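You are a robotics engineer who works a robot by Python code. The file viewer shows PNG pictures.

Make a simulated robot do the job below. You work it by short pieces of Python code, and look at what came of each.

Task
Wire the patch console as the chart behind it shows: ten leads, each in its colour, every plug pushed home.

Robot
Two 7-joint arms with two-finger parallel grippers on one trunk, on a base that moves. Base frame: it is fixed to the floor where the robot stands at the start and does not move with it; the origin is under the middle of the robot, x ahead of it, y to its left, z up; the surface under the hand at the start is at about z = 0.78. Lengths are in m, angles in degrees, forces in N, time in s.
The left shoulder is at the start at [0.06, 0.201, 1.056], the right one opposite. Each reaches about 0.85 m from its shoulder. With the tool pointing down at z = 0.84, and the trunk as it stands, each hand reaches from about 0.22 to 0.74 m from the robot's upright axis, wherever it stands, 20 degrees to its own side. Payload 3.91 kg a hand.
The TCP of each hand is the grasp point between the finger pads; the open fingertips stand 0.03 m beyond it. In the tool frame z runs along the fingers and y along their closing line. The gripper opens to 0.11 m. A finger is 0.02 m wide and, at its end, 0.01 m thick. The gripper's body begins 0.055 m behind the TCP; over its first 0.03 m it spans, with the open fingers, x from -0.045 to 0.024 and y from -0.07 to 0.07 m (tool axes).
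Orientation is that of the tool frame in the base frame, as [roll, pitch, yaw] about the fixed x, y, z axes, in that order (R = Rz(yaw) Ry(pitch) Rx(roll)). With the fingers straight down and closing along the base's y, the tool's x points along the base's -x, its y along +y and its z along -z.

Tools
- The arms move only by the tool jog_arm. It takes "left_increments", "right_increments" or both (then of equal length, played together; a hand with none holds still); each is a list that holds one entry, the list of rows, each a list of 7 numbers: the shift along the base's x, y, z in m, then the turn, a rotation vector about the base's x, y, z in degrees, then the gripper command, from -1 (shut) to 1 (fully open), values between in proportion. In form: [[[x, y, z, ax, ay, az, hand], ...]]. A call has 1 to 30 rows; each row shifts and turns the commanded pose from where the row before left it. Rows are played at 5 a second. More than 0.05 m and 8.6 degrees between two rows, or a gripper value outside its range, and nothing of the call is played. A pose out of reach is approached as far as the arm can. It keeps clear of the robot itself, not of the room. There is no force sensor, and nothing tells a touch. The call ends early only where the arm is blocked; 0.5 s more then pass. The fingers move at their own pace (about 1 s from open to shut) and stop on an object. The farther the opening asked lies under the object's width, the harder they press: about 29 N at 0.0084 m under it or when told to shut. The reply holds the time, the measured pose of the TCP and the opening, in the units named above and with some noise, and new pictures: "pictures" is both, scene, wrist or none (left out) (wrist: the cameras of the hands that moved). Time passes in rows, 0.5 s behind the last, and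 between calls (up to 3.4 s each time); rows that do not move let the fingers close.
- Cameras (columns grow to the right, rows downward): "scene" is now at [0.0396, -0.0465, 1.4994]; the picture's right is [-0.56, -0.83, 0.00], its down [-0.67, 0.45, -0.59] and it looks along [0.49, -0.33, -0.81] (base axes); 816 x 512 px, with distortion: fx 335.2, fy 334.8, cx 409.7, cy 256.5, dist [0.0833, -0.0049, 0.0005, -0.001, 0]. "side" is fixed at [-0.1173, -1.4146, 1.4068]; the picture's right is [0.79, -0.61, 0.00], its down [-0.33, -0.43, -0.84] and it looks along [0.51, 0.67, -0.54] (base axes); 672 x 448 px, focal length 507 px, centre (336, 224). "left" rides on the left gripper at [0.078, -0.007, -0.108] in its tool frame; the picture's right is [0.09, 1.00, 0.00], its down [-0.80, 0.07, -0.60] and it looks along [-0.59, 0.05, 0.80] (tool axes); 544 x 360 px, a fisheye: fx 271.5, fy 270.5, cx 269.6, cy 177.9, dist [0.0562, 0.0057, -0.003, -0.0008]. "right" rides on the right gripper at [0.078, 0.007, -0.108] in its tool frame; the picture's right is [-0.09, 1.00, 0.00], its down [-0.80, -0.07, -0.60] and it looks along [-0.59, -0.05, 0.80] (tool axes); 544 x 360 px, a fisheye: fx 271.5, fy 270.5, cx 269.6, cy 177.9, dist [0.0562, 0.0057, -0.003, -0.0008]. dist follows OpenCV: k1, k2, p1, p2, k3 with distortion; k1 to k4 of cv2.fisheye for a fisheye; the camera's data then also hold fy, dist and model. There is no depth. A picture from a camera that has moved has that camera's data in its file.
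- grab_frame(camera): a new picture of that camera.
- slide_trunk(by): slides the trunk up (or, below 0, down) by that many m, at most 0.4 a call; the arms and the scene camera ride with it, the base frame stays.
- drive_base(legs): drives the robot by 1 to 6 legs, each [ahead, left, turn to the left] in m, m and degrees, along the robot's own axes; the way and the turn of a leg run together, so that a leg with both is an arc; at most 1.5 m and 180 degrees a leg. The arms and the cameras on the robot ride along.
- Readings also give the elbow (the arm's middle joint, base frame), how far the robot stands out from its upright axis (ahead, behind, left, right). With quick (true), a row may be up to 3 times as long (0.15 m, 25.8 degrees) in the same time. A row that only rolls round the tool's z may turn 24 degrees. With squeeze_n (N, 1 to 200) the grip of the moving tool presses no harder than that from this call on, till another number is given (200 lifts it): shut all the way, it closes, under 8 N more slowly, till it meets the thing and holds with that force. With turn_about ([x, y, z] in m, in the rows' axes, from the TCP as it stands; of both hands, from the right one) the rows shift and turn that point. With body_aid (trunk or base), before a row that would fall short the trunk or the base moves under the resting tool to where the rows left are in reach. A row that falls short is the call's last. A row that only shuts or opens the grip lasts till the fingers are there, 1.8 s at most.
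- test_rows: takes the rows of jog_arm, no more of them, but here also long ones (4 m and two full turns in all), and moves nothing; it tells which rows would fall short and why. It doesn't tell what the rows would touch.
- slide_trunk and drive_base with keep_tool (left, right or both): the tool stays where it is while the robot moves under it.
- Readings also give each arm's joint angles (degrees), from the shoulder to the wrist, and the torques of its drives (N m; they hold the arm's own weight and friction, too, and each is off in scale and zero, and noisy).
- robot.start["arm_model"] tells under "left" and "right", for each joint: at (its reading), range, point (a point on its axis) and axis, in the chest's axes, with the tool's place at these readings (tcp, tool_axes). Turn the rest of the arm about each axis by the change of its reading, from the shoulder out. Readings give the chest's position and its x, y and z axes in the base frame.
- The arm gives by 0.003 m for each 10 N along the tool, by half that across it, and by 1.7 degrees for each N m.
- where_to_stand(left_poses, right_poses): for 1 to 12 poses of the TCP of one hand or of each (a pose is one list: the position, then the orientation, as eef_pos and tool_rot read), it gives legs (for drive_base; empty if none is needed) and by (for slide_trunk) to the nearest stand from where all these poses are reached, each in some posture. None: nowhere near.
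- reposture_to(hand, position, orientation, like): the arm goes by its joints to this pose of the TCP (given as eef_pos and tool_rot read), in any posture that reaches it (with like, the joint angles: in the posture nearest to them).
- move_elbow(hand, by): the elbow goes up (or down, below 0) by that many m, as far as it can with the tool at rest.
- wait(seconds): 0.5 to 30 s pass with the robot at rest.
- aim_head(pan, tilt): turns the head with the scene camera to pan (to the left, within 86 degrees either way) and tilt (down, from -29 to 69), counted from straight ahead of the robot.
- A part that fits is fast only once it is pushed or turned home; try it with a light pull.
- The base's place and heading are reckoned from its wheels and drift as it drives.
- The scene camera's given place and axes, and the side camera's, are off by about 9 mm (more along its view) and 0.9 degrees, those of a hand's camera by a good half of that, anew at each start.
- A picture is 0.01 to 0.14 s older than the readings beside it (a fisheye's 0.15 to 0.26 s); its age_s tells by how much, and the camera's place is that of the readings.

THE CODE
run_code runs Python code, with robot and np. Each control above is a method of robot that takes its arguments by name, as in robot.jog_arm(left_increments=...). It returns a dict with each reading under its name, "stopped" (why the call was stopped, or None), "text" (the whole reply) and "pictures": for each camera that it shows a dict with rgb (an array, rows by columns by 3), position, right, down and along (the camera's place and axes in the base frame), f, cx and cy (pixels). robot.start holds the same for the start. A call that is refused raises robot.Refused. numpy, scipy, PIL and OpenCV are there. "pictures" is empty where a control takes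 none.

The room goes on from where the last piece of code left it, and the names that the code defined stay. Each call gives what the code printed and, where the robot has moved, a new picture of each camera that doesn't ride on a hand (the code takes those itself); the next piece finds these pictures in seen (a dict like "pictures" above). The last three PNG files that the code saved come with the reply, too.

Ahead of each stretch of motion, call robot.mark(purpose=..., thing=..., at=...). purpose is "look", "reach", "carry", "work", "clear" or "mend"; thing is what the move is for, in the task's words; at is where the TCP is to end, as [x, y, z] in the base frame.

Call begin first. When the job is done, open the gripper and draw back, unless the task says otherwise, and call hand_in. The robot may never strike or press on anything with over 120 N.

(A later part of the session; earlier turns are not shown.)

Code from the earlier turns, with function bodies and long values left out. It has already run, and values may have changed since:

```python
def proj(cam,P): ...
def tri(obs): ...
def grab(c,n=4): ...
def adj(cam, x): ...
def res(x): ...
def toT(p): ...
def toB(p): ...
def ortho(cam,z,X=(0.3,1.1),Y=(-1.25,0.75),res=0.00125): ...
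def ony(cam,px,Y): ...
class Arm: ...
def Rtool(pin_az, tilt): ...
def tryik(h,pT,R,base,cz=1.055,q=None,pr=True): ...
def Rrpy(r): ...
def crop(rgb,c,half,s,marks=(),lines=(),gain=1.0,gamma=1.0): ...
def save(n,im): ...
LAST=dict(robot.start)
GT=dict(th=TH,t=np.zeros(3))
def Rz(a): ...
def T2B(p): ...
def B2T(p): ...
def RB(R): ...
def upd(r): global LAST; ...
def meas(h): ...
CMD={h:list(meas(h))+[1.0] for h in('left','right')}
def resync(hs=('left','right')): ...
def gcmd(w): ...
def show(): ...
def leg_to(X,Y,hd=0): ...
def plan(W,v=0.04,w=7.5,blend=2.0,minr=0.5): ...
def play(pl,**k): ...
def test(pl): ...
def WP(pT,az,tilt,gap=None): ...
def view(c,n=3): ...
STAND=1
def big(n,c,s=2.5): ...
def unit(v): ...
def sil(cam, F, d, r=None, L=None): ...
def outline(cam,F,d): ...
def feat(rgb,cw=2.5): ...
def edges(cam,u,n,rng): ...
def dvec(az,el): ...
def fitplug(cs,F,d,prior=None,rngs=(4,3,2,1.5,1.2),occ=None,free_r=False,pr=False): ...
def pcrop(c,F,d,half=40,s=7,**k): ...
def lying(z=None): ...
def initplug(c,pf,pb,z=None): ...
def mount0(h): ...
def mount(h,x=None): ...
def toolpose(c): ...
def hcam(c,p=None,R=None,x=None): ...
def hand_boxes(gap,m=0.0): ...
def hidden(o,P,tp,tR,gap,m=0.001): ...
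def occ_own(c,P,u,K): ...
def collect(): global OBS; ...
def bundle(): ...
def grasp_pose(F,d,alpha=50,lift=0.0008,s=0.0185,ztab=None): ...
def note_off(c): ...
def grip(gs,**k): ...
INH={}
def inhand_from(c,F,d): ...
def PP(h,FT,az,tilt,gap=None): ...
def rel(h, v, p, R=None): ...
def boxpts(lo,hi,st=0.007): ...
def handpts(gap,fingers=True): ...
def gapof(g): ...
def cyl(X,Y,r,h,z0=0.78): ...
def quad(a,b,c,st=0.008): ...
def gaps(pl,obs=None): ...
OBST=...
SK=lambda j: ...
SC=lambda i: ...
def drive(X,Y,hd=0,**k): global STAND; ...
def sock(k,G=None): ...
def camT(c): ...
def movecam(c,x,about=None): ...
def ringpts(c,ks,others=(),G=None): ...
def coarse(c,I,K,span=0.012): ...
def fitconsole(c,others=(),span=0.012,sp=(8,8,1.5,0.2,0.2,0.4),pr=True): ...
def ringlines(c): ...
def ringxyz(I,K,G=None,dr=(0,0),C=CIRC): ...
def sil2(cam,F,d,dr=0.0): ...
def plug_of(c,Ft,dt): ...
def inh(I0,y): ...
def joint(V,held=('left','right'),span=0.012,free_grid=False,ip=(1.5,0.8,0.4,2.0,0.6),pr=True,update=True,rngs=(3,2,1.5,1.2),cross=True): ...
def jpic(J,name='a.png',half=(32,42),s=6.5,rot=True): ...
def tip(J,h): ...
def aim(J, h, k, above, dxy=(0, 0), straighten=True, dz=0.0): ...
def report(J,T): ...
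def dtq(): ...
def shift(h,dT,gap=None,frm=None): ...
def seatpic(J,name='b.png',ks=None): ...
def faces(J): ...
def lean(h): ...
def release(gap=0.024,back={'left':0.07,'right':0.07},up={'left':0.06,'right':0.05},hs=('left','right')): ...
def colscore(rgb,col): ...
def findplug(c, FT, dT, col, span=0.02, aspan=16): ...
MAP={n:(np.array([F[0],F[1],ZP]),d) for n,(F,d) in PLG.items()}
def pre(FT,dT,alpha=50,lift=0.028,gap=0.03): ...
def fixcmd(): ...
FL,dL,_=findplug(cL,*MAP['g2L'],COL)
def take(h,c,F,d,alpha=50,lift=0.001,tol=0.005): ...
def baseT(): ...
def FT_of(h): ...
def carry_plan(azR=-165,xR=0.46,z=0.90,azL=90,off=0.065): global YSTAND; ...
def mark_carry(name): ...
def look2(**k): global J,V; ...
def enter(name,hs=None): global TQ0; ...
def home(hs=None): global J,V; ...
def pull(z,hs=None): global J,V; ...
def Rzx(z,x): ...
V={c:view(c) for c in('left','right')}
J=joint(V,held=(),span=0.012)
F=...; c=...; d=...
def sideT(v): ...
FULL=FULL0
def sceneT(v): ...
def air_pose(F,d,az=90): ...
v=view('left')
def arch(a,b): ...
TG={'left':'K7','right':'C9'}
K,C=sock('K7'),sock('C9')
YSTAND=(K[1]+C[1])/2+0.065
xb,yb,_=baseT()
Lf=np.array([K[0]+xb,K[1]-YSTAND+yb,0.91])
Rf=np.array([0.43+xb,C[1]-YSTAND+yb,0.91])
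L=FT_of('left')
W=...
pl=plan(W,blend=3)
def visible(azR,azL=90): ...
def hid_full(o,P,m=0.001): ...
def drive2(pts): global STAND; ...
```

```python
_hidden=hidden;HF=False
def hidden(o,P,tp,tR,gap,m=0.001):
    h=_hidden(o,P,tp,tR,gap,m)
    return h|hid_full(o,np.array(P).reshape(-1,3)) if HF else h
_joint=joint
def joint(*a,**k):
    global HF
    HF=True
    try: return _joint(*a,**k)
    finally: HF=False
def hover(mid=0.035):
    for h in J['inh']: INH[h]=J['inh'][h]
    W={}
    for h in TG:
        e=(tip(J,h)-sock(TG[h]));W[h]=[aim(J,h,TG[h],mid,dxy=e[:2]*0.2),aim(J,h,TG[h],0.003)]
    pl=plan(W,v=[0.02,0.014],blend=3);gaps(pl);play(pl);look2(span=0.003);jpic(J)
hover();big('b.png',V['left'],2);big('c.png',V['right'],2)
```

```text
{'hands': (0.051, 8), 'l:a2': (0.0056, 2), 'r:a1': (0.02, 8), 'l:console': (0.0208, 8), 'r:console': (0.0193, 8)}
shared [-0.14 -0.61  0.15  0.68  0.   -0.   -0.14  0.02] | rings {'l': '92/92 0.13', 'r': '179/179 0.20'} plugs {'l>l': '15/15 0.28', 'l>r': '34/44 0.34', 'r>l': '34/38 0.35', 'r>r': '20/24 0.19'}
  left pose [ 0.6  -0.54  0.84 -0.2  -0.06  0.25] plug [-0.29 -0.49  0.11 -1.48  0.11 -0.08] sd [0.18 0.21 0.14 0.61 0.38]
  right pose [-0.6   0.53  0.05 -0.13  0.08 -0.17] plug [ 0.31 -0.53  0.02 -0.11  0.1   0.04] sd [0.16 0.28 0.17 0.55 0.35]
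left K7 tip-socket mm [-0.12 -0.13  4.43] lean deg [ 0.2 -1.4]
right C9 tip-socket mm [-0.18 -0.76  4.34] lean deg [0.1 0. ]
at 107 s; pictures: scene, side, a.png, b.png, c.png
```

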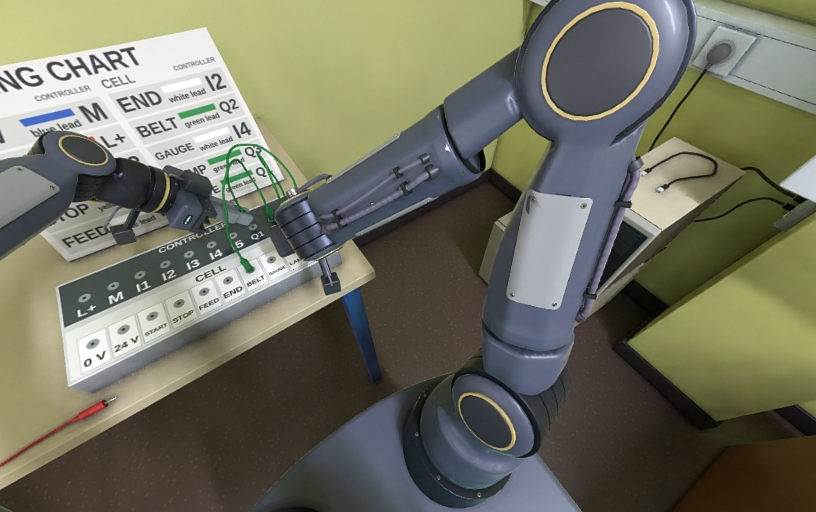

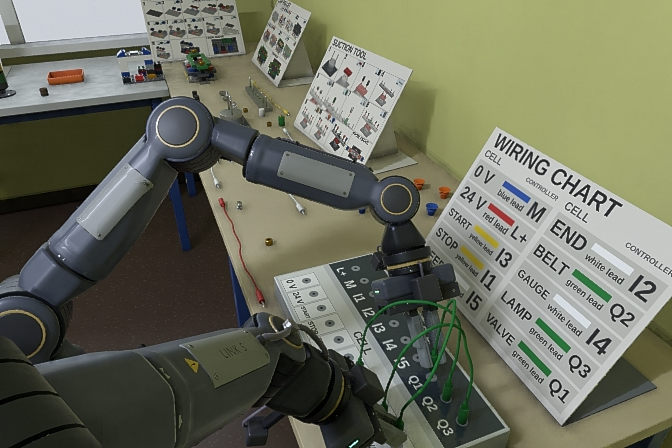

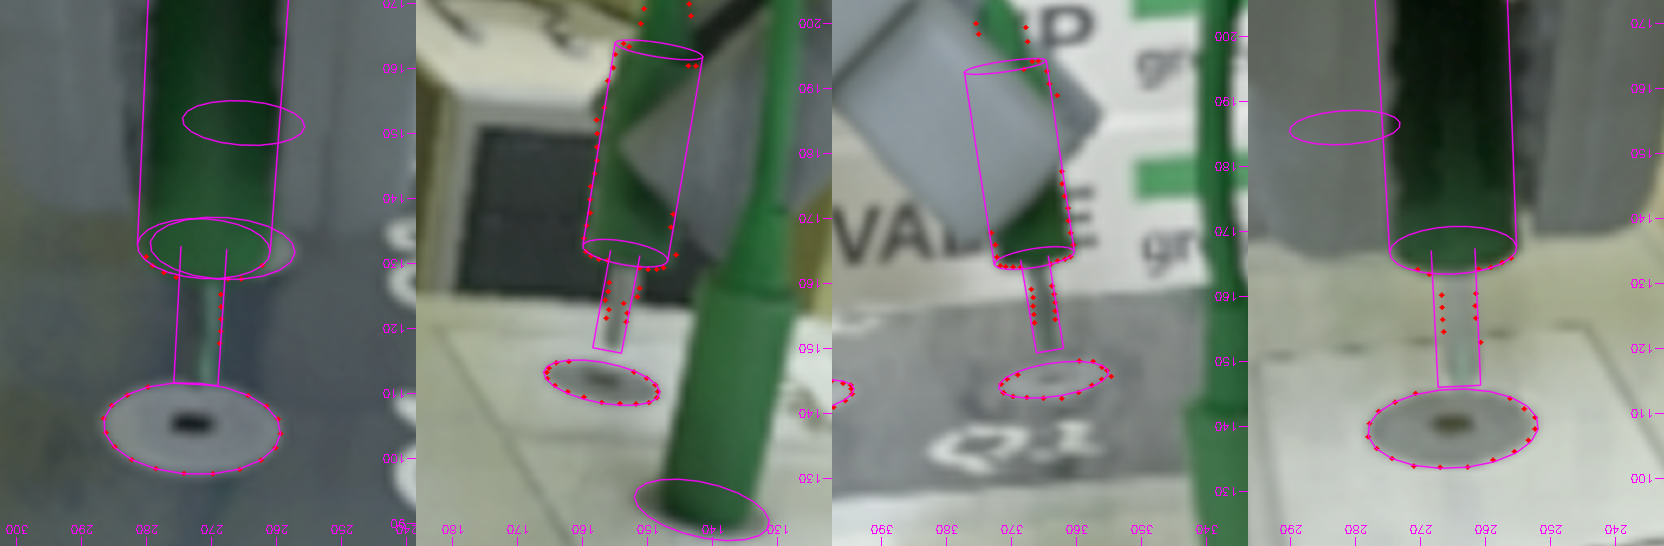

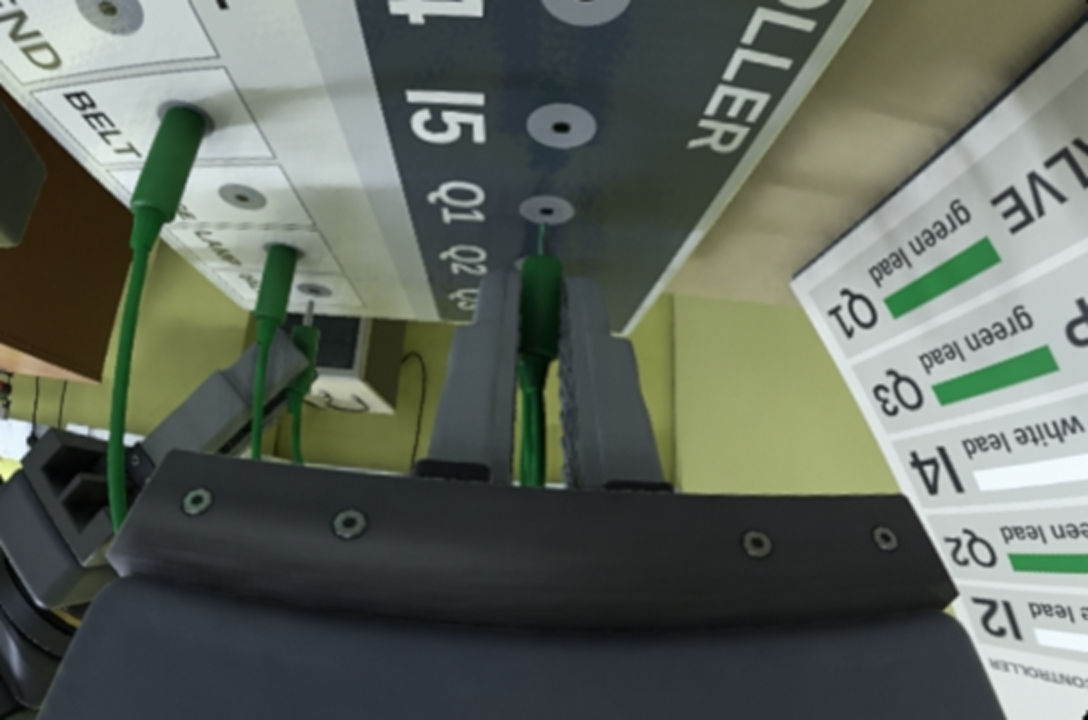

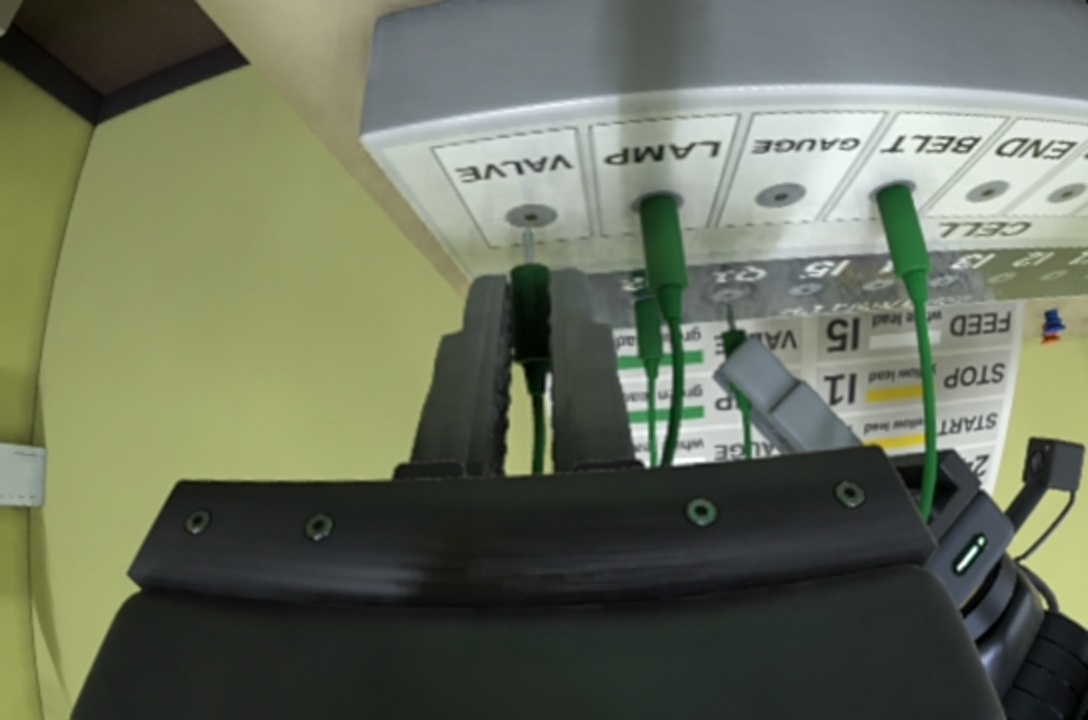

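```python
def plug_in(name):
    for h in J['inh']: INH[h]=J['inh'][h]
    ok=enter(name);jpic(J);print('entered',ok)
    if ok:
        z=home();seatpic(J,'c.png')
        if max(z.values())<0.001: pull(z)
        else: print('NOT HOME')
plug_in('green lead, VALVE and Q1')
```

```text
left dtq [ 0.05  1.87 -0.24  0.06 -0.1  -0.36 -0.07]
right dtq [ 0.12  1.65 -0.56  1.75  0.8   0.   -0.07]
left K7 tip-socket mm [ 0.16  0.27 -4.75] lean deg [ 0.2 -1.1]
right C9 tip-socket mm [ 0.86  0.19 -4.45] lean deg [ 1.  -0.1]
entered True
left dtq [ 2.45  9.33 -3.85  4.12 -1.26  0.05 -0.14]
right dtq [ 1.08  7.68 -2.53  4.9   1.85 -0.88 -0.09]
left K7 face-socket mm [0.09 0.38 0.56]
right C9 face-socket mm [ 0.93  0.38 -0.27]
left dtq [-0.71 -0.26  0.11 -0.52  0.09 -0.29 -0.04]
right dtq [-0.59  1.43  0.59  0.27  0.4  -0.04 -0.07]
left K7 face-socket mm [0.15 0.35 0.53]
right C9 face-socket mm [0.43 0.12 0.05]
at 111 s; pictures: scene, side, a.png, c.png, b.png
```

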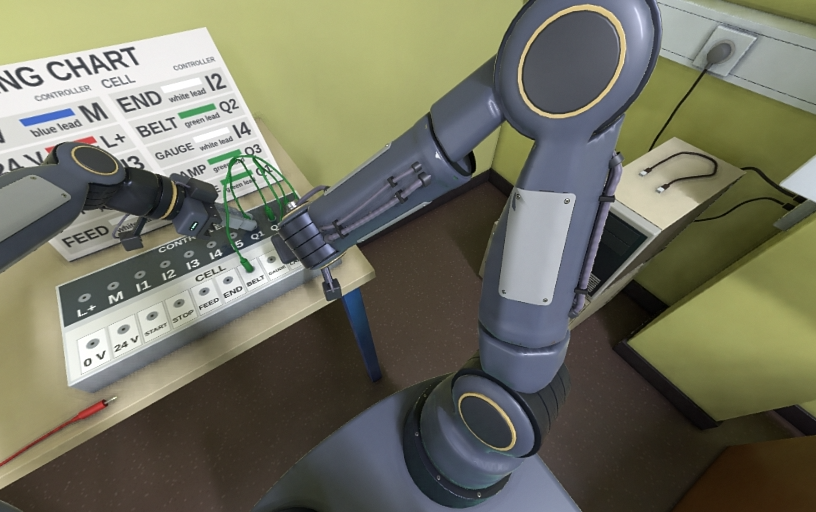

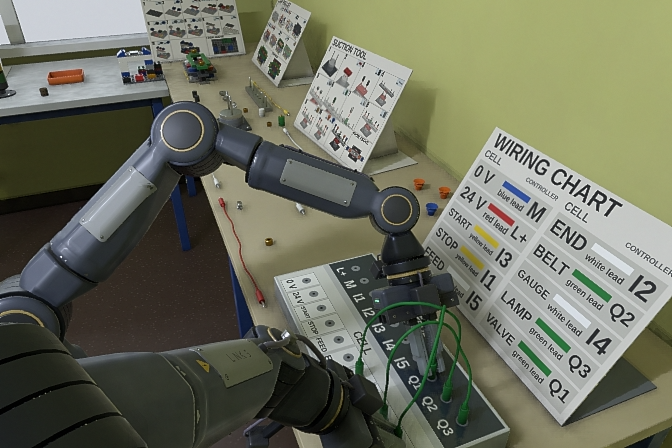

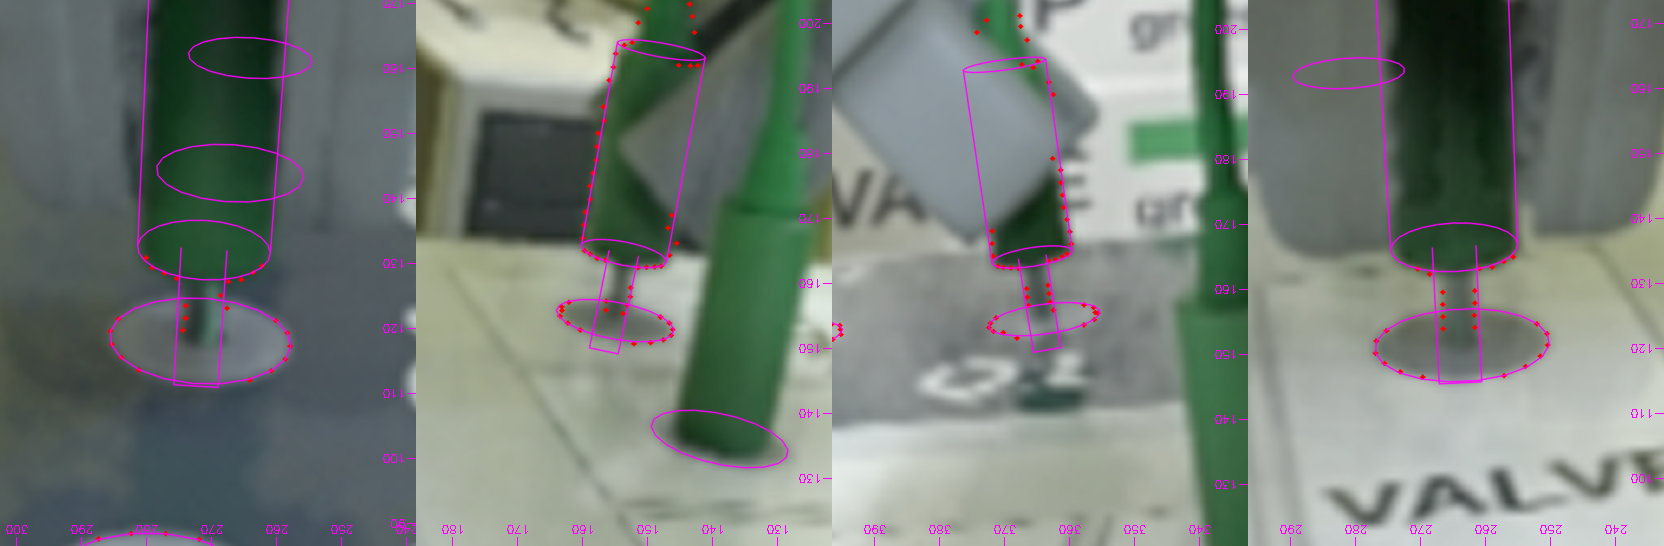

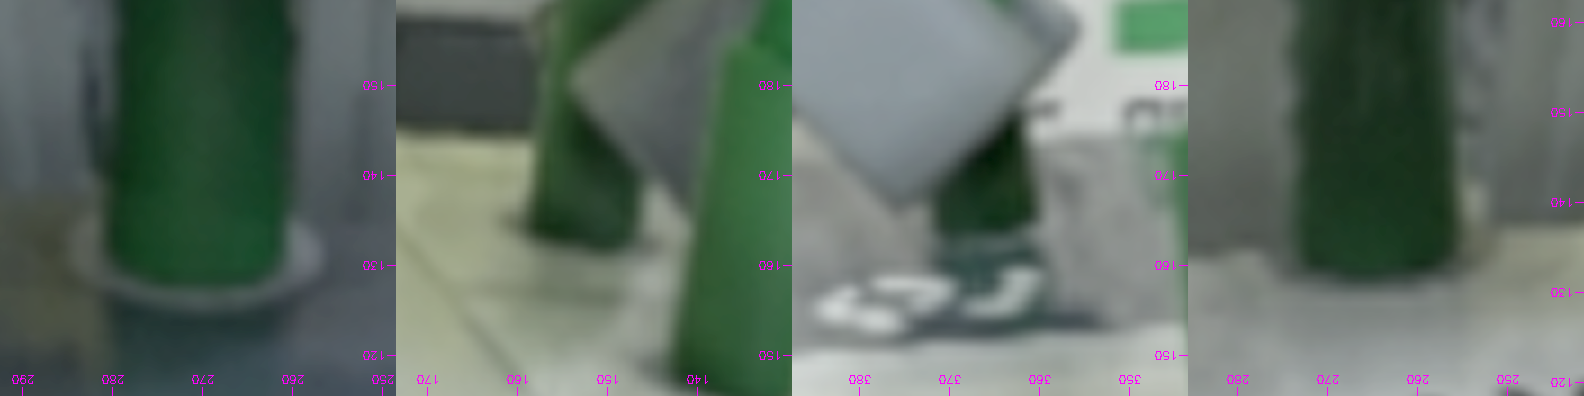

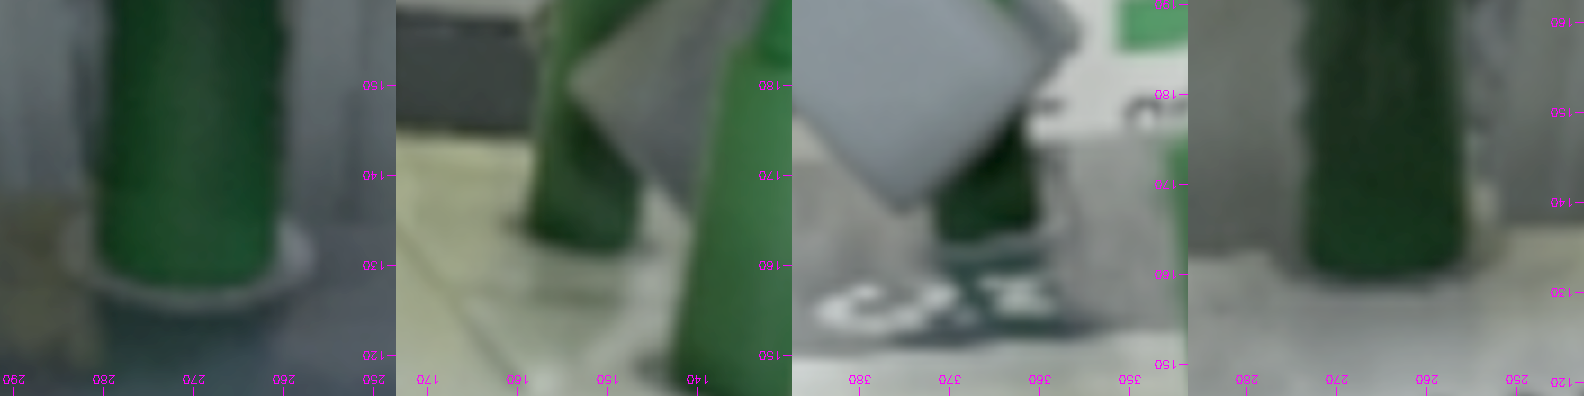

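```python
release();OBST['a3']=arch('K7','C9')
save('c.png',crop(grab('side',2)['rgb'],(420,360),88,5))
def go_pick(nR,nL,name,X,Y,gapR=0.03,gapL=0.03,left=None,alpha=50):
    FR,dR=MAP[nR];FL,dL=MAP[nL]
    robot.mark(purpose='reach',thing=name,at=[float(a) for a in pre(FR,dR,lift=0.001)[0]])
    drive(X,Y);fixcmd();show()
    r0=B2T(CMD['right'][0]);l0=B2T(CMD['left'][0]);lw=np.array([FL[0],FL[1]+0.008,0.90]) if left is None else np.array(left)
    W={'right':[WP([(r0[0]+FR[0])/2,FR[1]+0.05,0.92],-125,0,gapR),WP([FR[0],FR[1]+0.03,0.875],-90,38),pre(FR,dR,alpha,gap=gapR)],
       'left':[WP([(l0[0]+lw[0])/2,lw[1]-0.05,max(0.925,lw[2])],90,-20,gapL),WP(lw,90,0),None]}
    pl=plan(W,blend=3);test(pl);gaps(pl);return pl
COL='white';print(MAP['w2R'],MAP['w2L'])
pl=go_pick('w2R','w2L','first white lead',0.0,-0.22)
```

```text
(array([ 0.5714, -0.4109,  0.7859]), array([ 0., -1.,  0.])) (array([ 0.5672, -0.0122,  0.7859]), array([0., 1., 0.]))
left T [ 0.5883 -0.156   0.9186] dev mm [ 0.5  0.1 -0.8] deg [-0.02  0.02 -0.11] gap 0.0246 q [6.9, 44.6, 28.4, 67.0, -1.9, 67.3, -76.4]
right T [ 0.3982 -0.3083  0.9072] dev mm [0.4 0.5 0. ] deg [-0.01 -0.02 -0.04] gap 0.024 q [-15.7, 8.7, 24.8, 130.9, -74.0, 47.2, 93.6]
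t 117.8 base T [ 0.0084 -0.2028] -0.82 chest z 0.9153
22 rows: every row is in reach
{'hands': (0.1094, 21)}
at 118 s; pictures: scene, side, c.png
```

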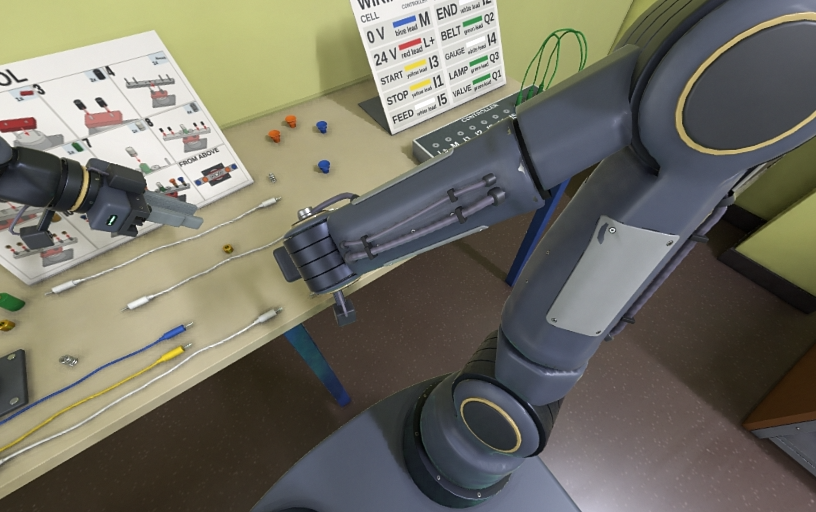

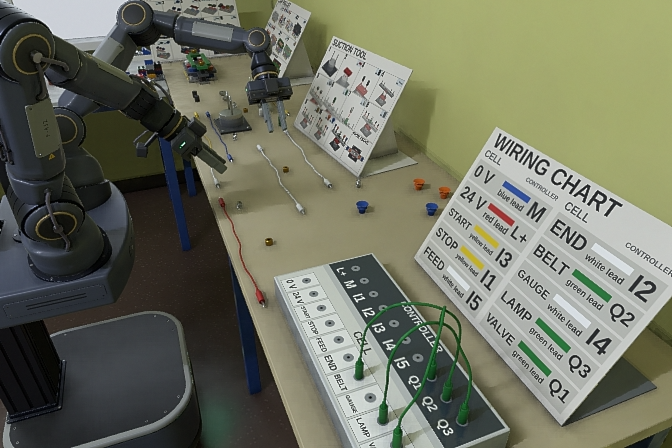

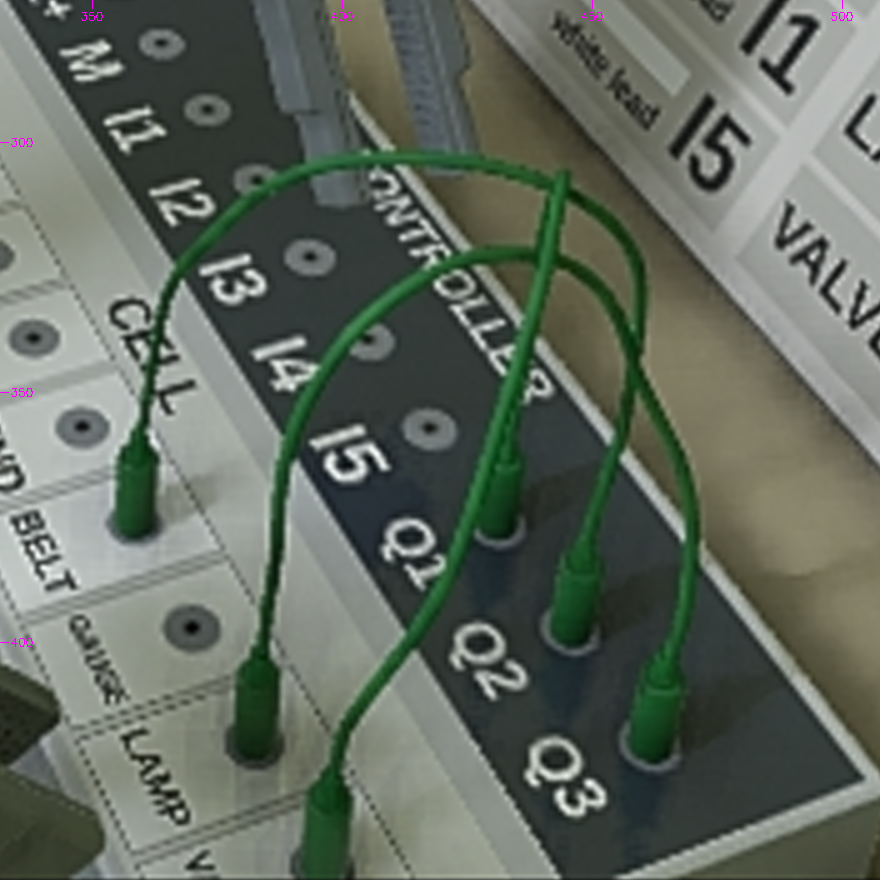

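```python
def arrive(nR,nL):
    global c,F,d,FL,dL,v
    play(pl);show()
    v=view('right');c=hcam(v);F,d,info=findplug(c,*MAP[nR],COL);ims=[pcrop(c,F,d,(50,55),6)]
    if nL:
        vl=view('left');cL=hcam(vl);FL,dL,_=findplug(cL,*MAP[nL],COL);ims.append(pcrop(cL,FL,dL,(50,55),6))
    save('a.png',np.hstack(ims));big('b.png',v,2)
    p,R=grasp_pose(F,d,lift=0.001);p,R=rel('right',c,p,R);gaps(plan({'right':[(p,R,None)]},v=0.012,blend=2))
arrive('w2R','w2L')
```

```text
left T [ 0.5664 -0.0027  0.9   ] dev mm [-0.9  1.5  0. ] deg [-0.3  -0.2  -0.12] gap 0.0297 q [1.0, 36.3, 13.3, 71.5, -28.0, 77.9, -72.1]
right T [ 0.5728 -0.3781  0.8333] dev mm [ 1.4 -0.7  0.4] deg [-0.1   0.32  0.2 ] gap 0.0297 q [-14.4, 60.4, 13.2, 67.6, -70.8, 99.5, -46.0]
t 122.5 base T [ 0.0083 -0.2029] -0.82 chest z 0.9158
F [ 0.5715 -0.4035  0.7859] d [ 0.0101 -0.9999  0.0001] r,L 5.92 26.61 [(37, 0.16)]
  score 0.46 off map mm [0.2 7.4]
F [ 0.5685 -0.0039  0.7859] d [-0.01    1.      0.0004] r,L 5.99 27.69 [(39, 0.19)]
  score 0.74 off map mm [1.2 8.3]
{'hands': (0.103, 4)}
at 122 s; pictures: scene, side, a.png, b.png
```

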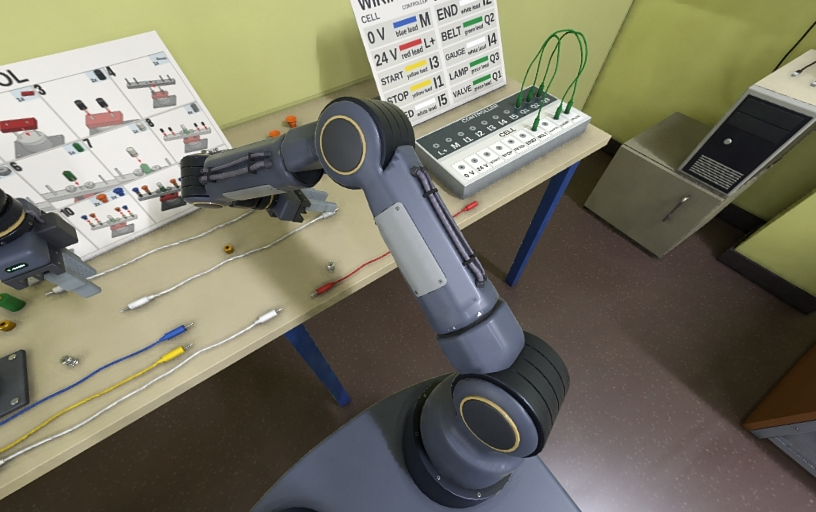

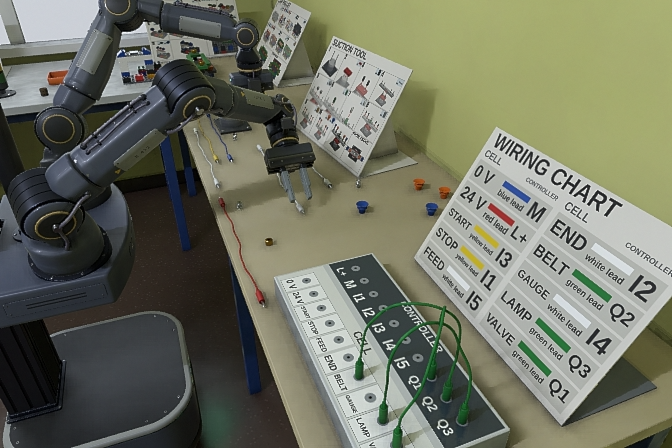

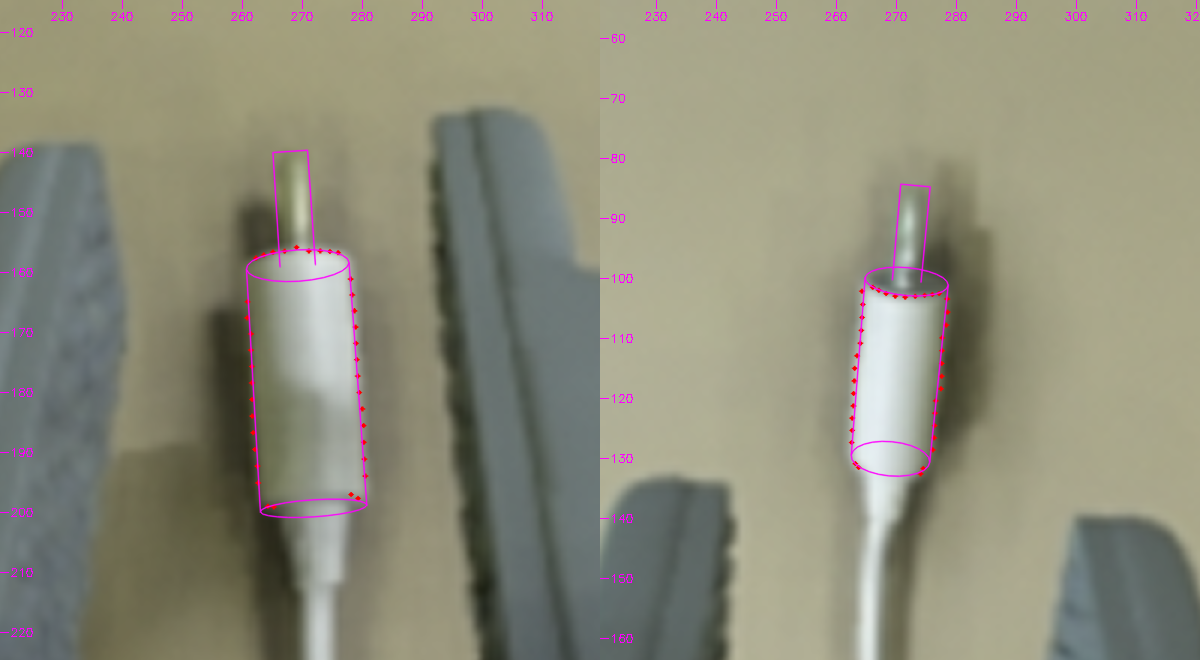

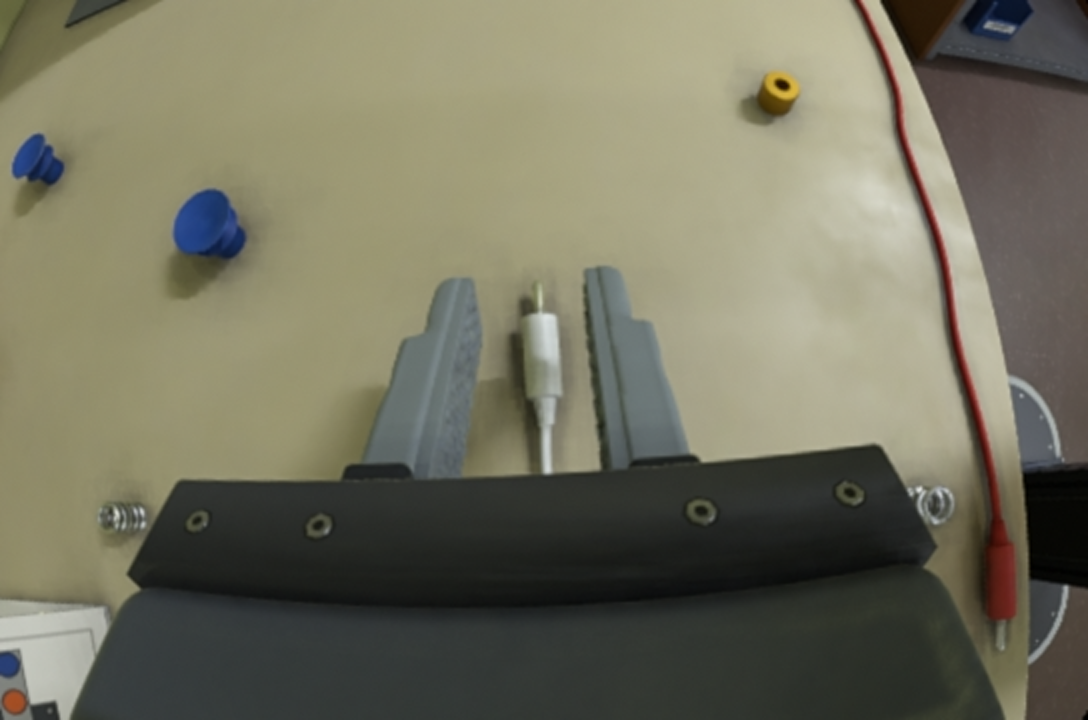

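```python
def remap(pairs):
    o=np.mean([B2T(F)-MAP[n][0] for F,n in pairs],0);o[2]=0;GT['t']=GT['t']+Rz(GT['th'])@o
def first_then_second(name,gapL=0.03):
    global c,F,d,v,pl
    im,ok=take('right',c,F,d);ims=[im];FR=B2T(F)
    if ok:
        p,R=grasp_pose(FL,dL,lift=0.028)
        robot.mark(purpose='reach',thing=name+', other plug',at=[float(a) for a in grasp_pose(FL,dL)[0]])
        pl=plan({'right':[PP('right',FR+[0,0.002,0.014],-90,44),PP('right',FR+[0,0.026,0.03],-90,0)],'left':[None,(p,R,gcmd(gapL))]},blend=2.5,minr=[1.5,1]);gaps(pl)
        play(pl);show()
        v=view('left');c=hcam(v);F,d,info=findplug(c,B2T(FL),dL@Rz(GT['th']),COL);ims.append(pcrop(c,F,d,(45,55),5));big('b.png',v,2)
    save('a.png',np.hstack(ims));return ok
remap([(F,'w2R'),(FL,'w2L')]);first_then_second('first white lead')
TG={'left':'K6','right':'C4'};print({a:visible(a) for a in range(-200,-150,5)})
```

```text
F [ 0.5713 -0.4096  0.7859] d [ 0.008 -1.     0.001] r,L 6.03 27.28 [(37, 0.18)]
  in hand [ 0.0054 -0.      0.0397] [0.6419 0.0012 0.7668]
  gap 0.0106
{'hands': (0.0584, 7)}
left T [ 0.569 -0.045  0.833] dev mm [0.9 0.3 0.1] deg [-0.2   0.26  0.02] gap 0.0297 q [-23.3, 58.5, -4.5, 69.4, -57.8, 91.9, -48.0]
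right T [ 0.5723 -0.3773  0.856 ] dev mm [ 1.5  1.9 -0.4] deg [0.2  0.1  0.08] gap 0.0106 q [8.3, 46.2, 33.4, 71.6, -43.5, 78.9, -60.4]
t 127.8 base T [ 0.0076 -0.2107] -0.82 chest z 0.9162
F [ 0.5682 -0.0166  0.7859] d [-0.0029  1.      0.0011] r,L 6.01 27.08 [(37, 0.18)]
  score 0.57 off map mm [ 0.5 -4.8]
{-200: [0, 15], -195: [0, 15], -190: [6, 15], -185: [14, 15], -180: [15, 15], -175: [15, 15], -170: [15, 15], -165: [15, 15], -160: [15, 15], -155: [15, 15]}
at 128 s; pictures: scene, side, b.png, a.png
```

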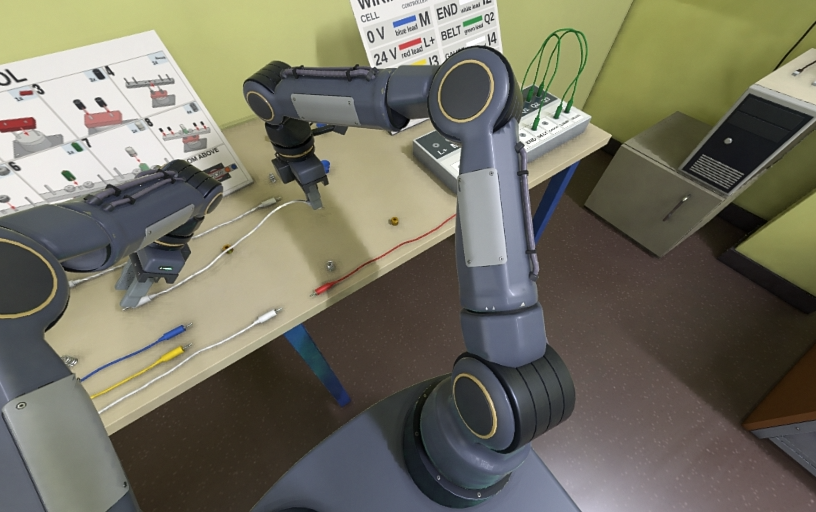

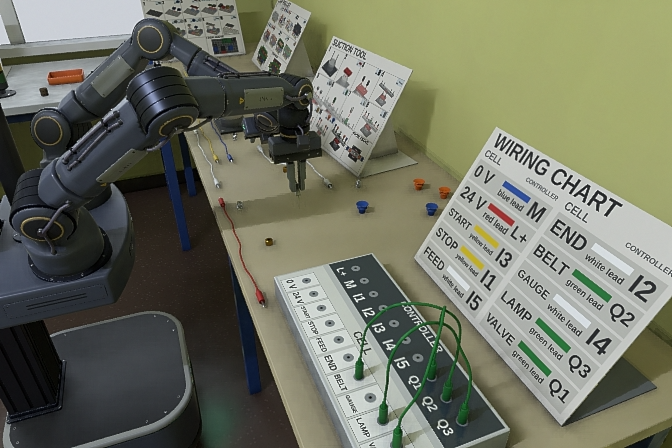

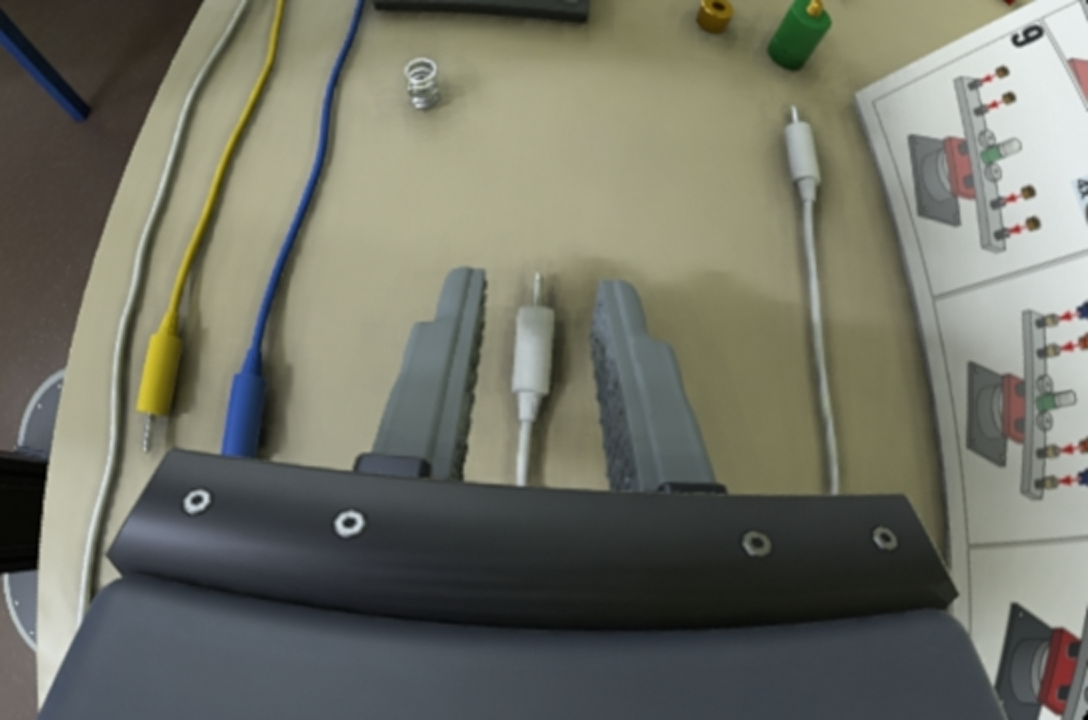

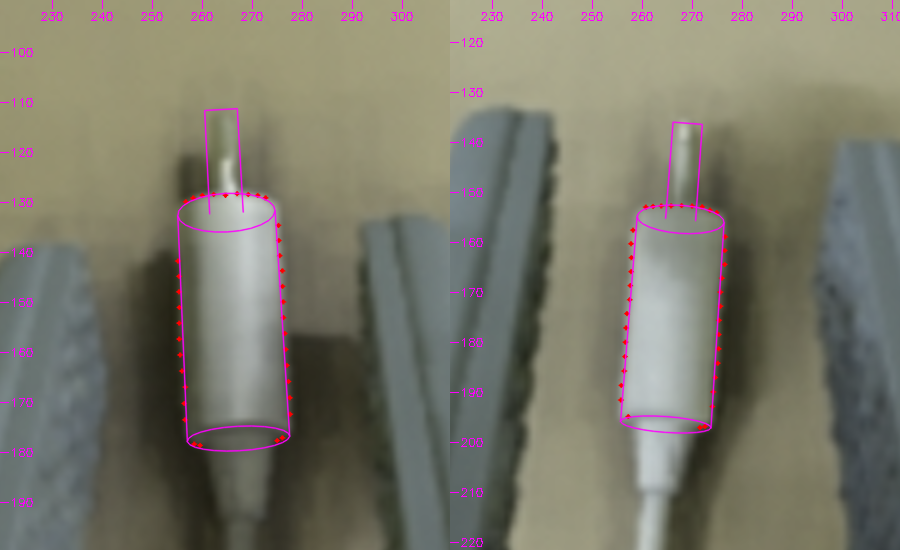

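```python
def second_and_carry(name,azR=-170,xR=0.45,z=0.90,azL=90,Fo=(0,0,0),pts=None):
    global pl
    im,ok=take('left',c,F+Rz(GT['th'])@np.array(Fo,float),d);save('d.png',im)
    if not ok: return False
    pl=carry_plan(azR,xR,z,azL);t=test(pl);gaps(pl)
    if 'every row' not in t['text']: return False
    mark_carry(name);play(pl);drive2((pts or [])+[(0.0,YSTAND+0.012)]);show()
    look2(span=0.016);jpic(J);big('b.png',V['left'],2);big('c.png',V['right'],2);return True
second_and_carry('white lead to FEED and I5')
```

```text
F [ 0.5681 -0.0164  0.7859] d [ 0.0069  1.     -0.0003] r,L 6.08 27.68 [(37, 0.2)]
  in hand [0.0051 0.0008 0.039 ] [0.6404 0.006  0.768 ]
  gap 0.0109
22 rows: every row is in reach
{'hands': (0.0663, 0)}
left T [ 0.5771 -0.9195  0.9342] dev mm [-0.4 -0.2  0.1] deg [-0.02 -0.02  0.07] gap 0.0109 q [-7.5, 52.5, 28.2, 58.9, -4.6, 63.2, -63.9]
right T [ 0.4274 -0.8666  0.935 ] dev mm [ 1.2  0.  -0.7] deg [-0.05 -0.02  0.  ] gap 0.0106 q [-13.0, 17.1, 32.1, 118.1, -69.3, 44.5, 75.4]
t 138.4 base T [-0.0052 -0.8401] -0.42 chest z 0.9152
shared [ 2.51  4.79  0.18  0.06 -0.   -0.   -0.16  0.01] | rings {'l': '62/62 0.11', 'r': '272/272 0.13'} plugs {'l>l': '24/26 0.31', 'l>r': '0/0 0.00', 'r>l': '34/38 0.29', 'r>r': '25/25 0.32'}
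  left pose [ 0.35 -0.08  0.26 -0.1   0.04  0.15] plug [-0.29 -0.72  0.07  0.3   0.07  0.08] sd [0.19 0.3  0.12 0.54 0.4 ]
  right pose [-0.34  0.11 -0.18  0.01 -0.02 -0.15] plug [ 0.75 -0.01 -0.18 -0.59  0.05  0.07] sd [0.4  0.75 0.13 1.74 0.31]
left K6 tip-socket mm [-0.32  9.23 60.38] lean deg [ 0.2 -0.1]
right C4 tip-socket mm [-35.61   9.52  59.79] lean deg [0.7 0.3]
at 139 s; pictures: scene, side, a.png, b.png, c.png
```

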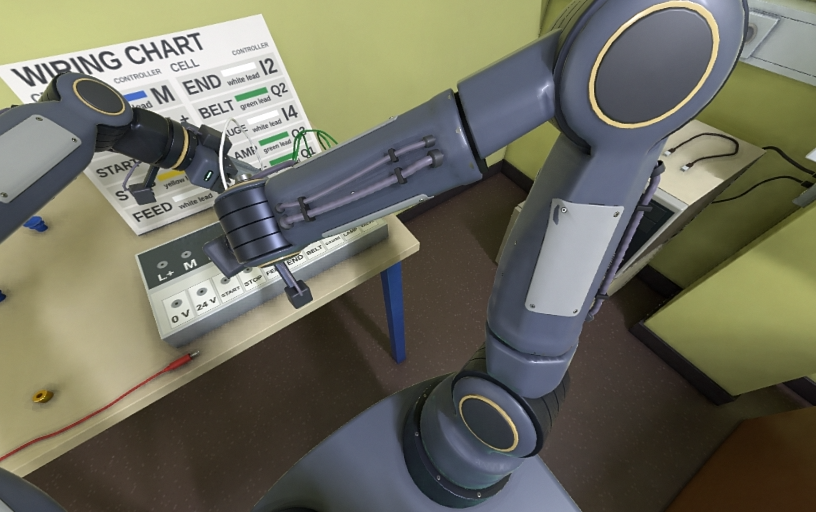

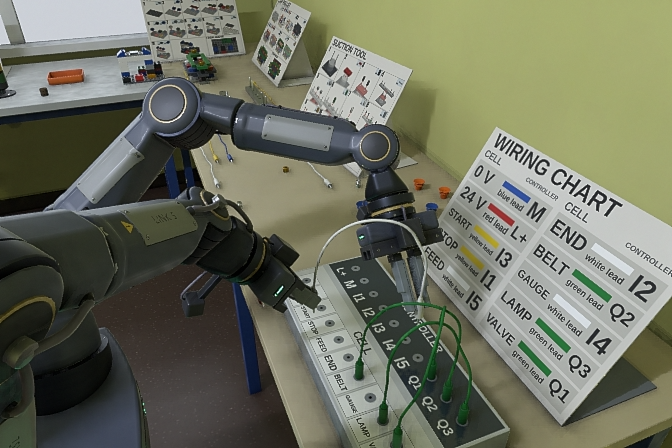

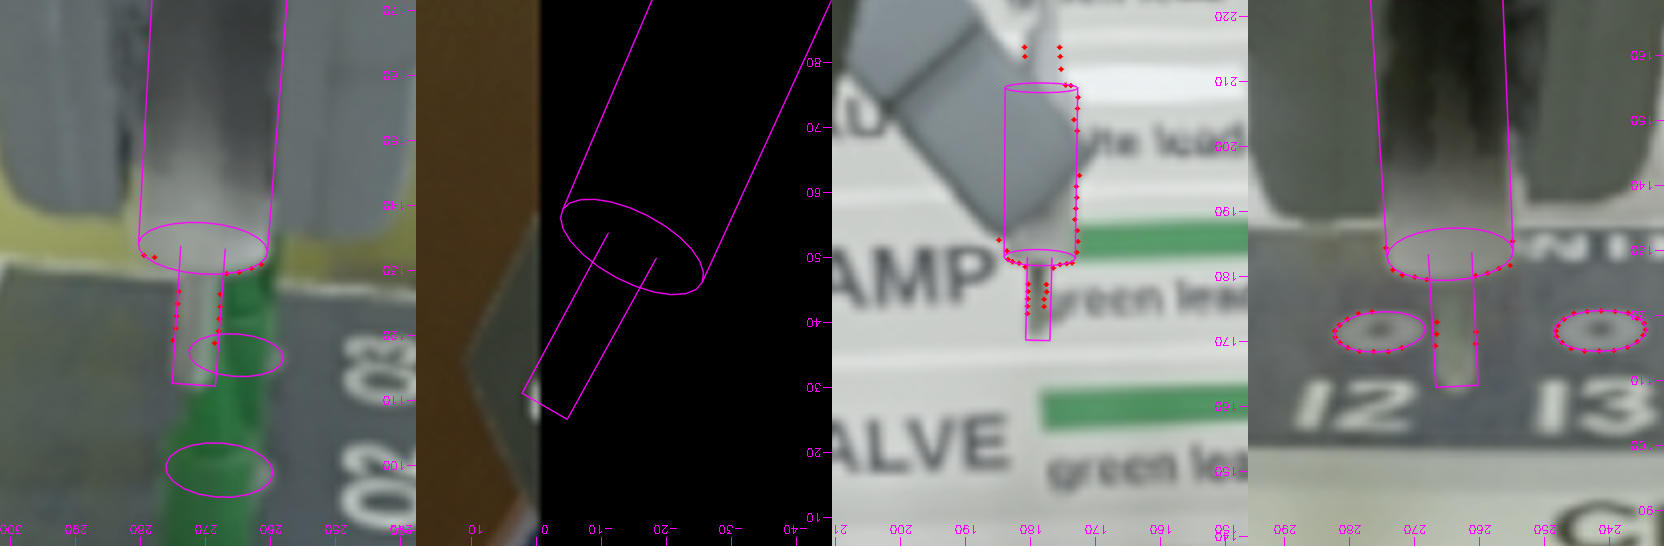

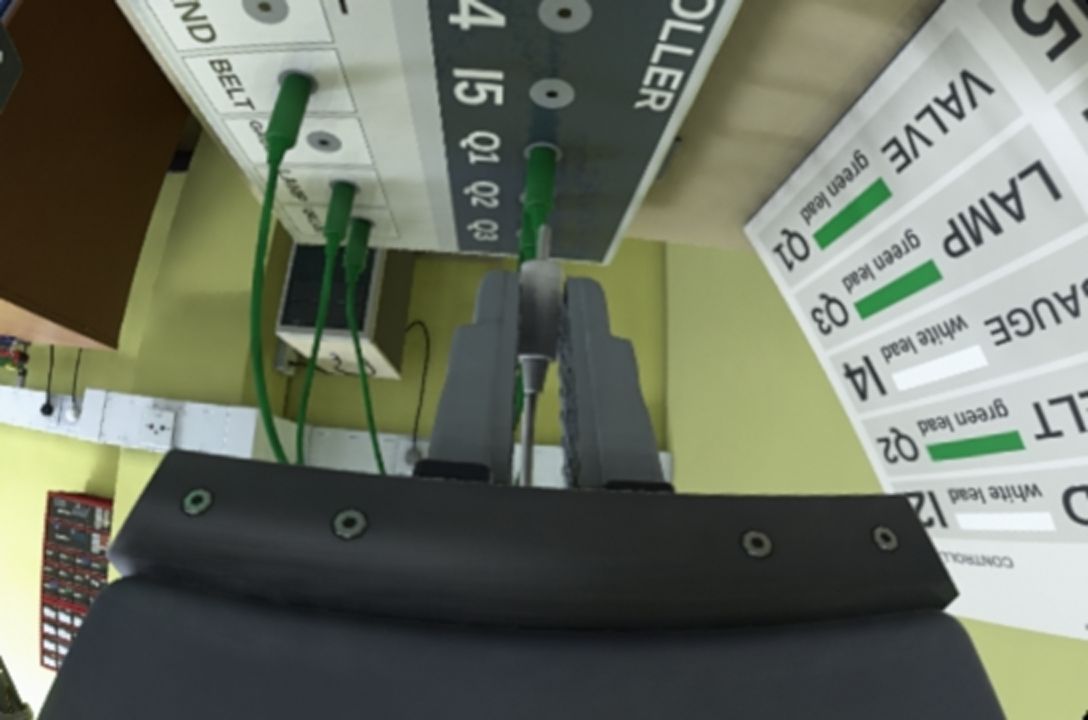

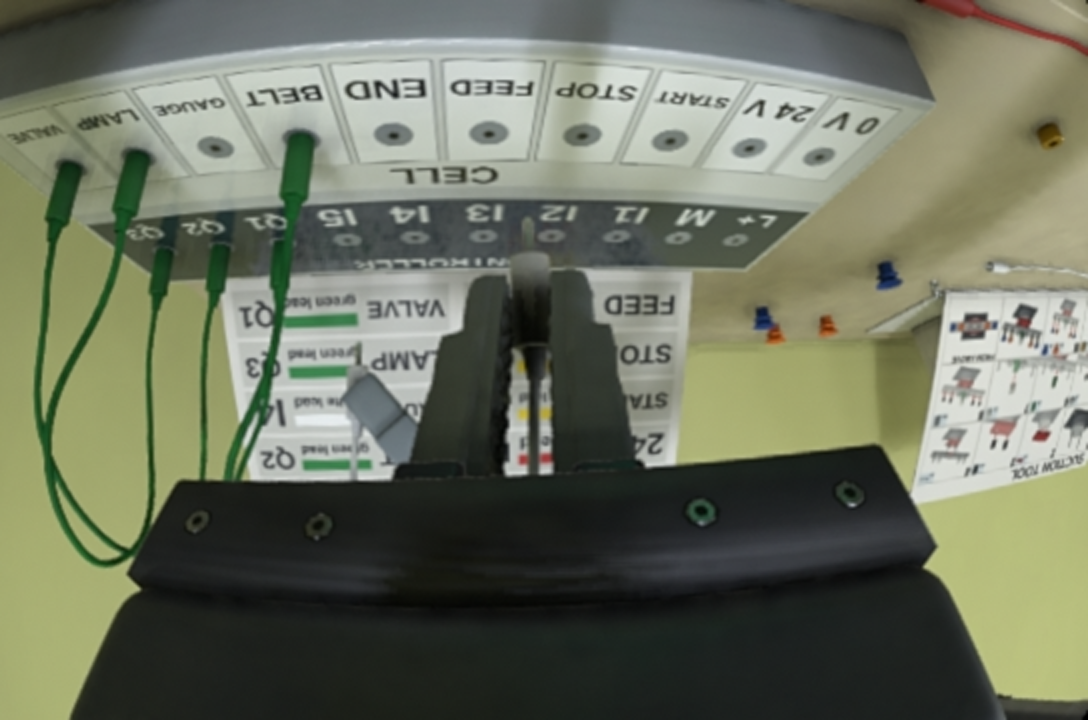

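```python
hover()
```

```text
{'hands': (0.0375, 7), 'l:a2': (0.0354, 7), 'r:a2': (0.0116, 7), 'l:a3': (0.0357, 7), 'l:console': (0.0211, 7), 'r:console': (0.0234, 7)}
shared [ 0.96  0.3  -0.02  0.36  0.   -0.   -0.14  0.  ] | rings {'l': '100/100 0.18', 'r': '227/228 0.18'} plugs {'l>l': '16/17 0.24', 'l>r': '34/42 0.34', 'r>l': '34/34 0.40', 'r>r': '24/27 0.32'}
  left pose [-0.36  0.23  0.55 -0.14  0.03  0.29] plug [-0.11  0.64  0.24  0.21 -0.06 -0.11] sd [0.15 0.22 0.19 0.57 0.45]
  right pose [ 0.37 -0.23 -0.08 -0.11 -0.03 -0.3 ] plug [ 0.86 -0.38  0.12  1.81  0.13  0.06] sd [0.1  0.19 0.11 0.66 0.31]
left K6 tip-socket mm [0.17 1.2  3.78] lean deg [0.1 0.2]
right C4 tip-socket mm [0.25 0.22 2.31] lean deg [-1.5 -0.4]
at 141 s; pictures: scene, side, a.png
```

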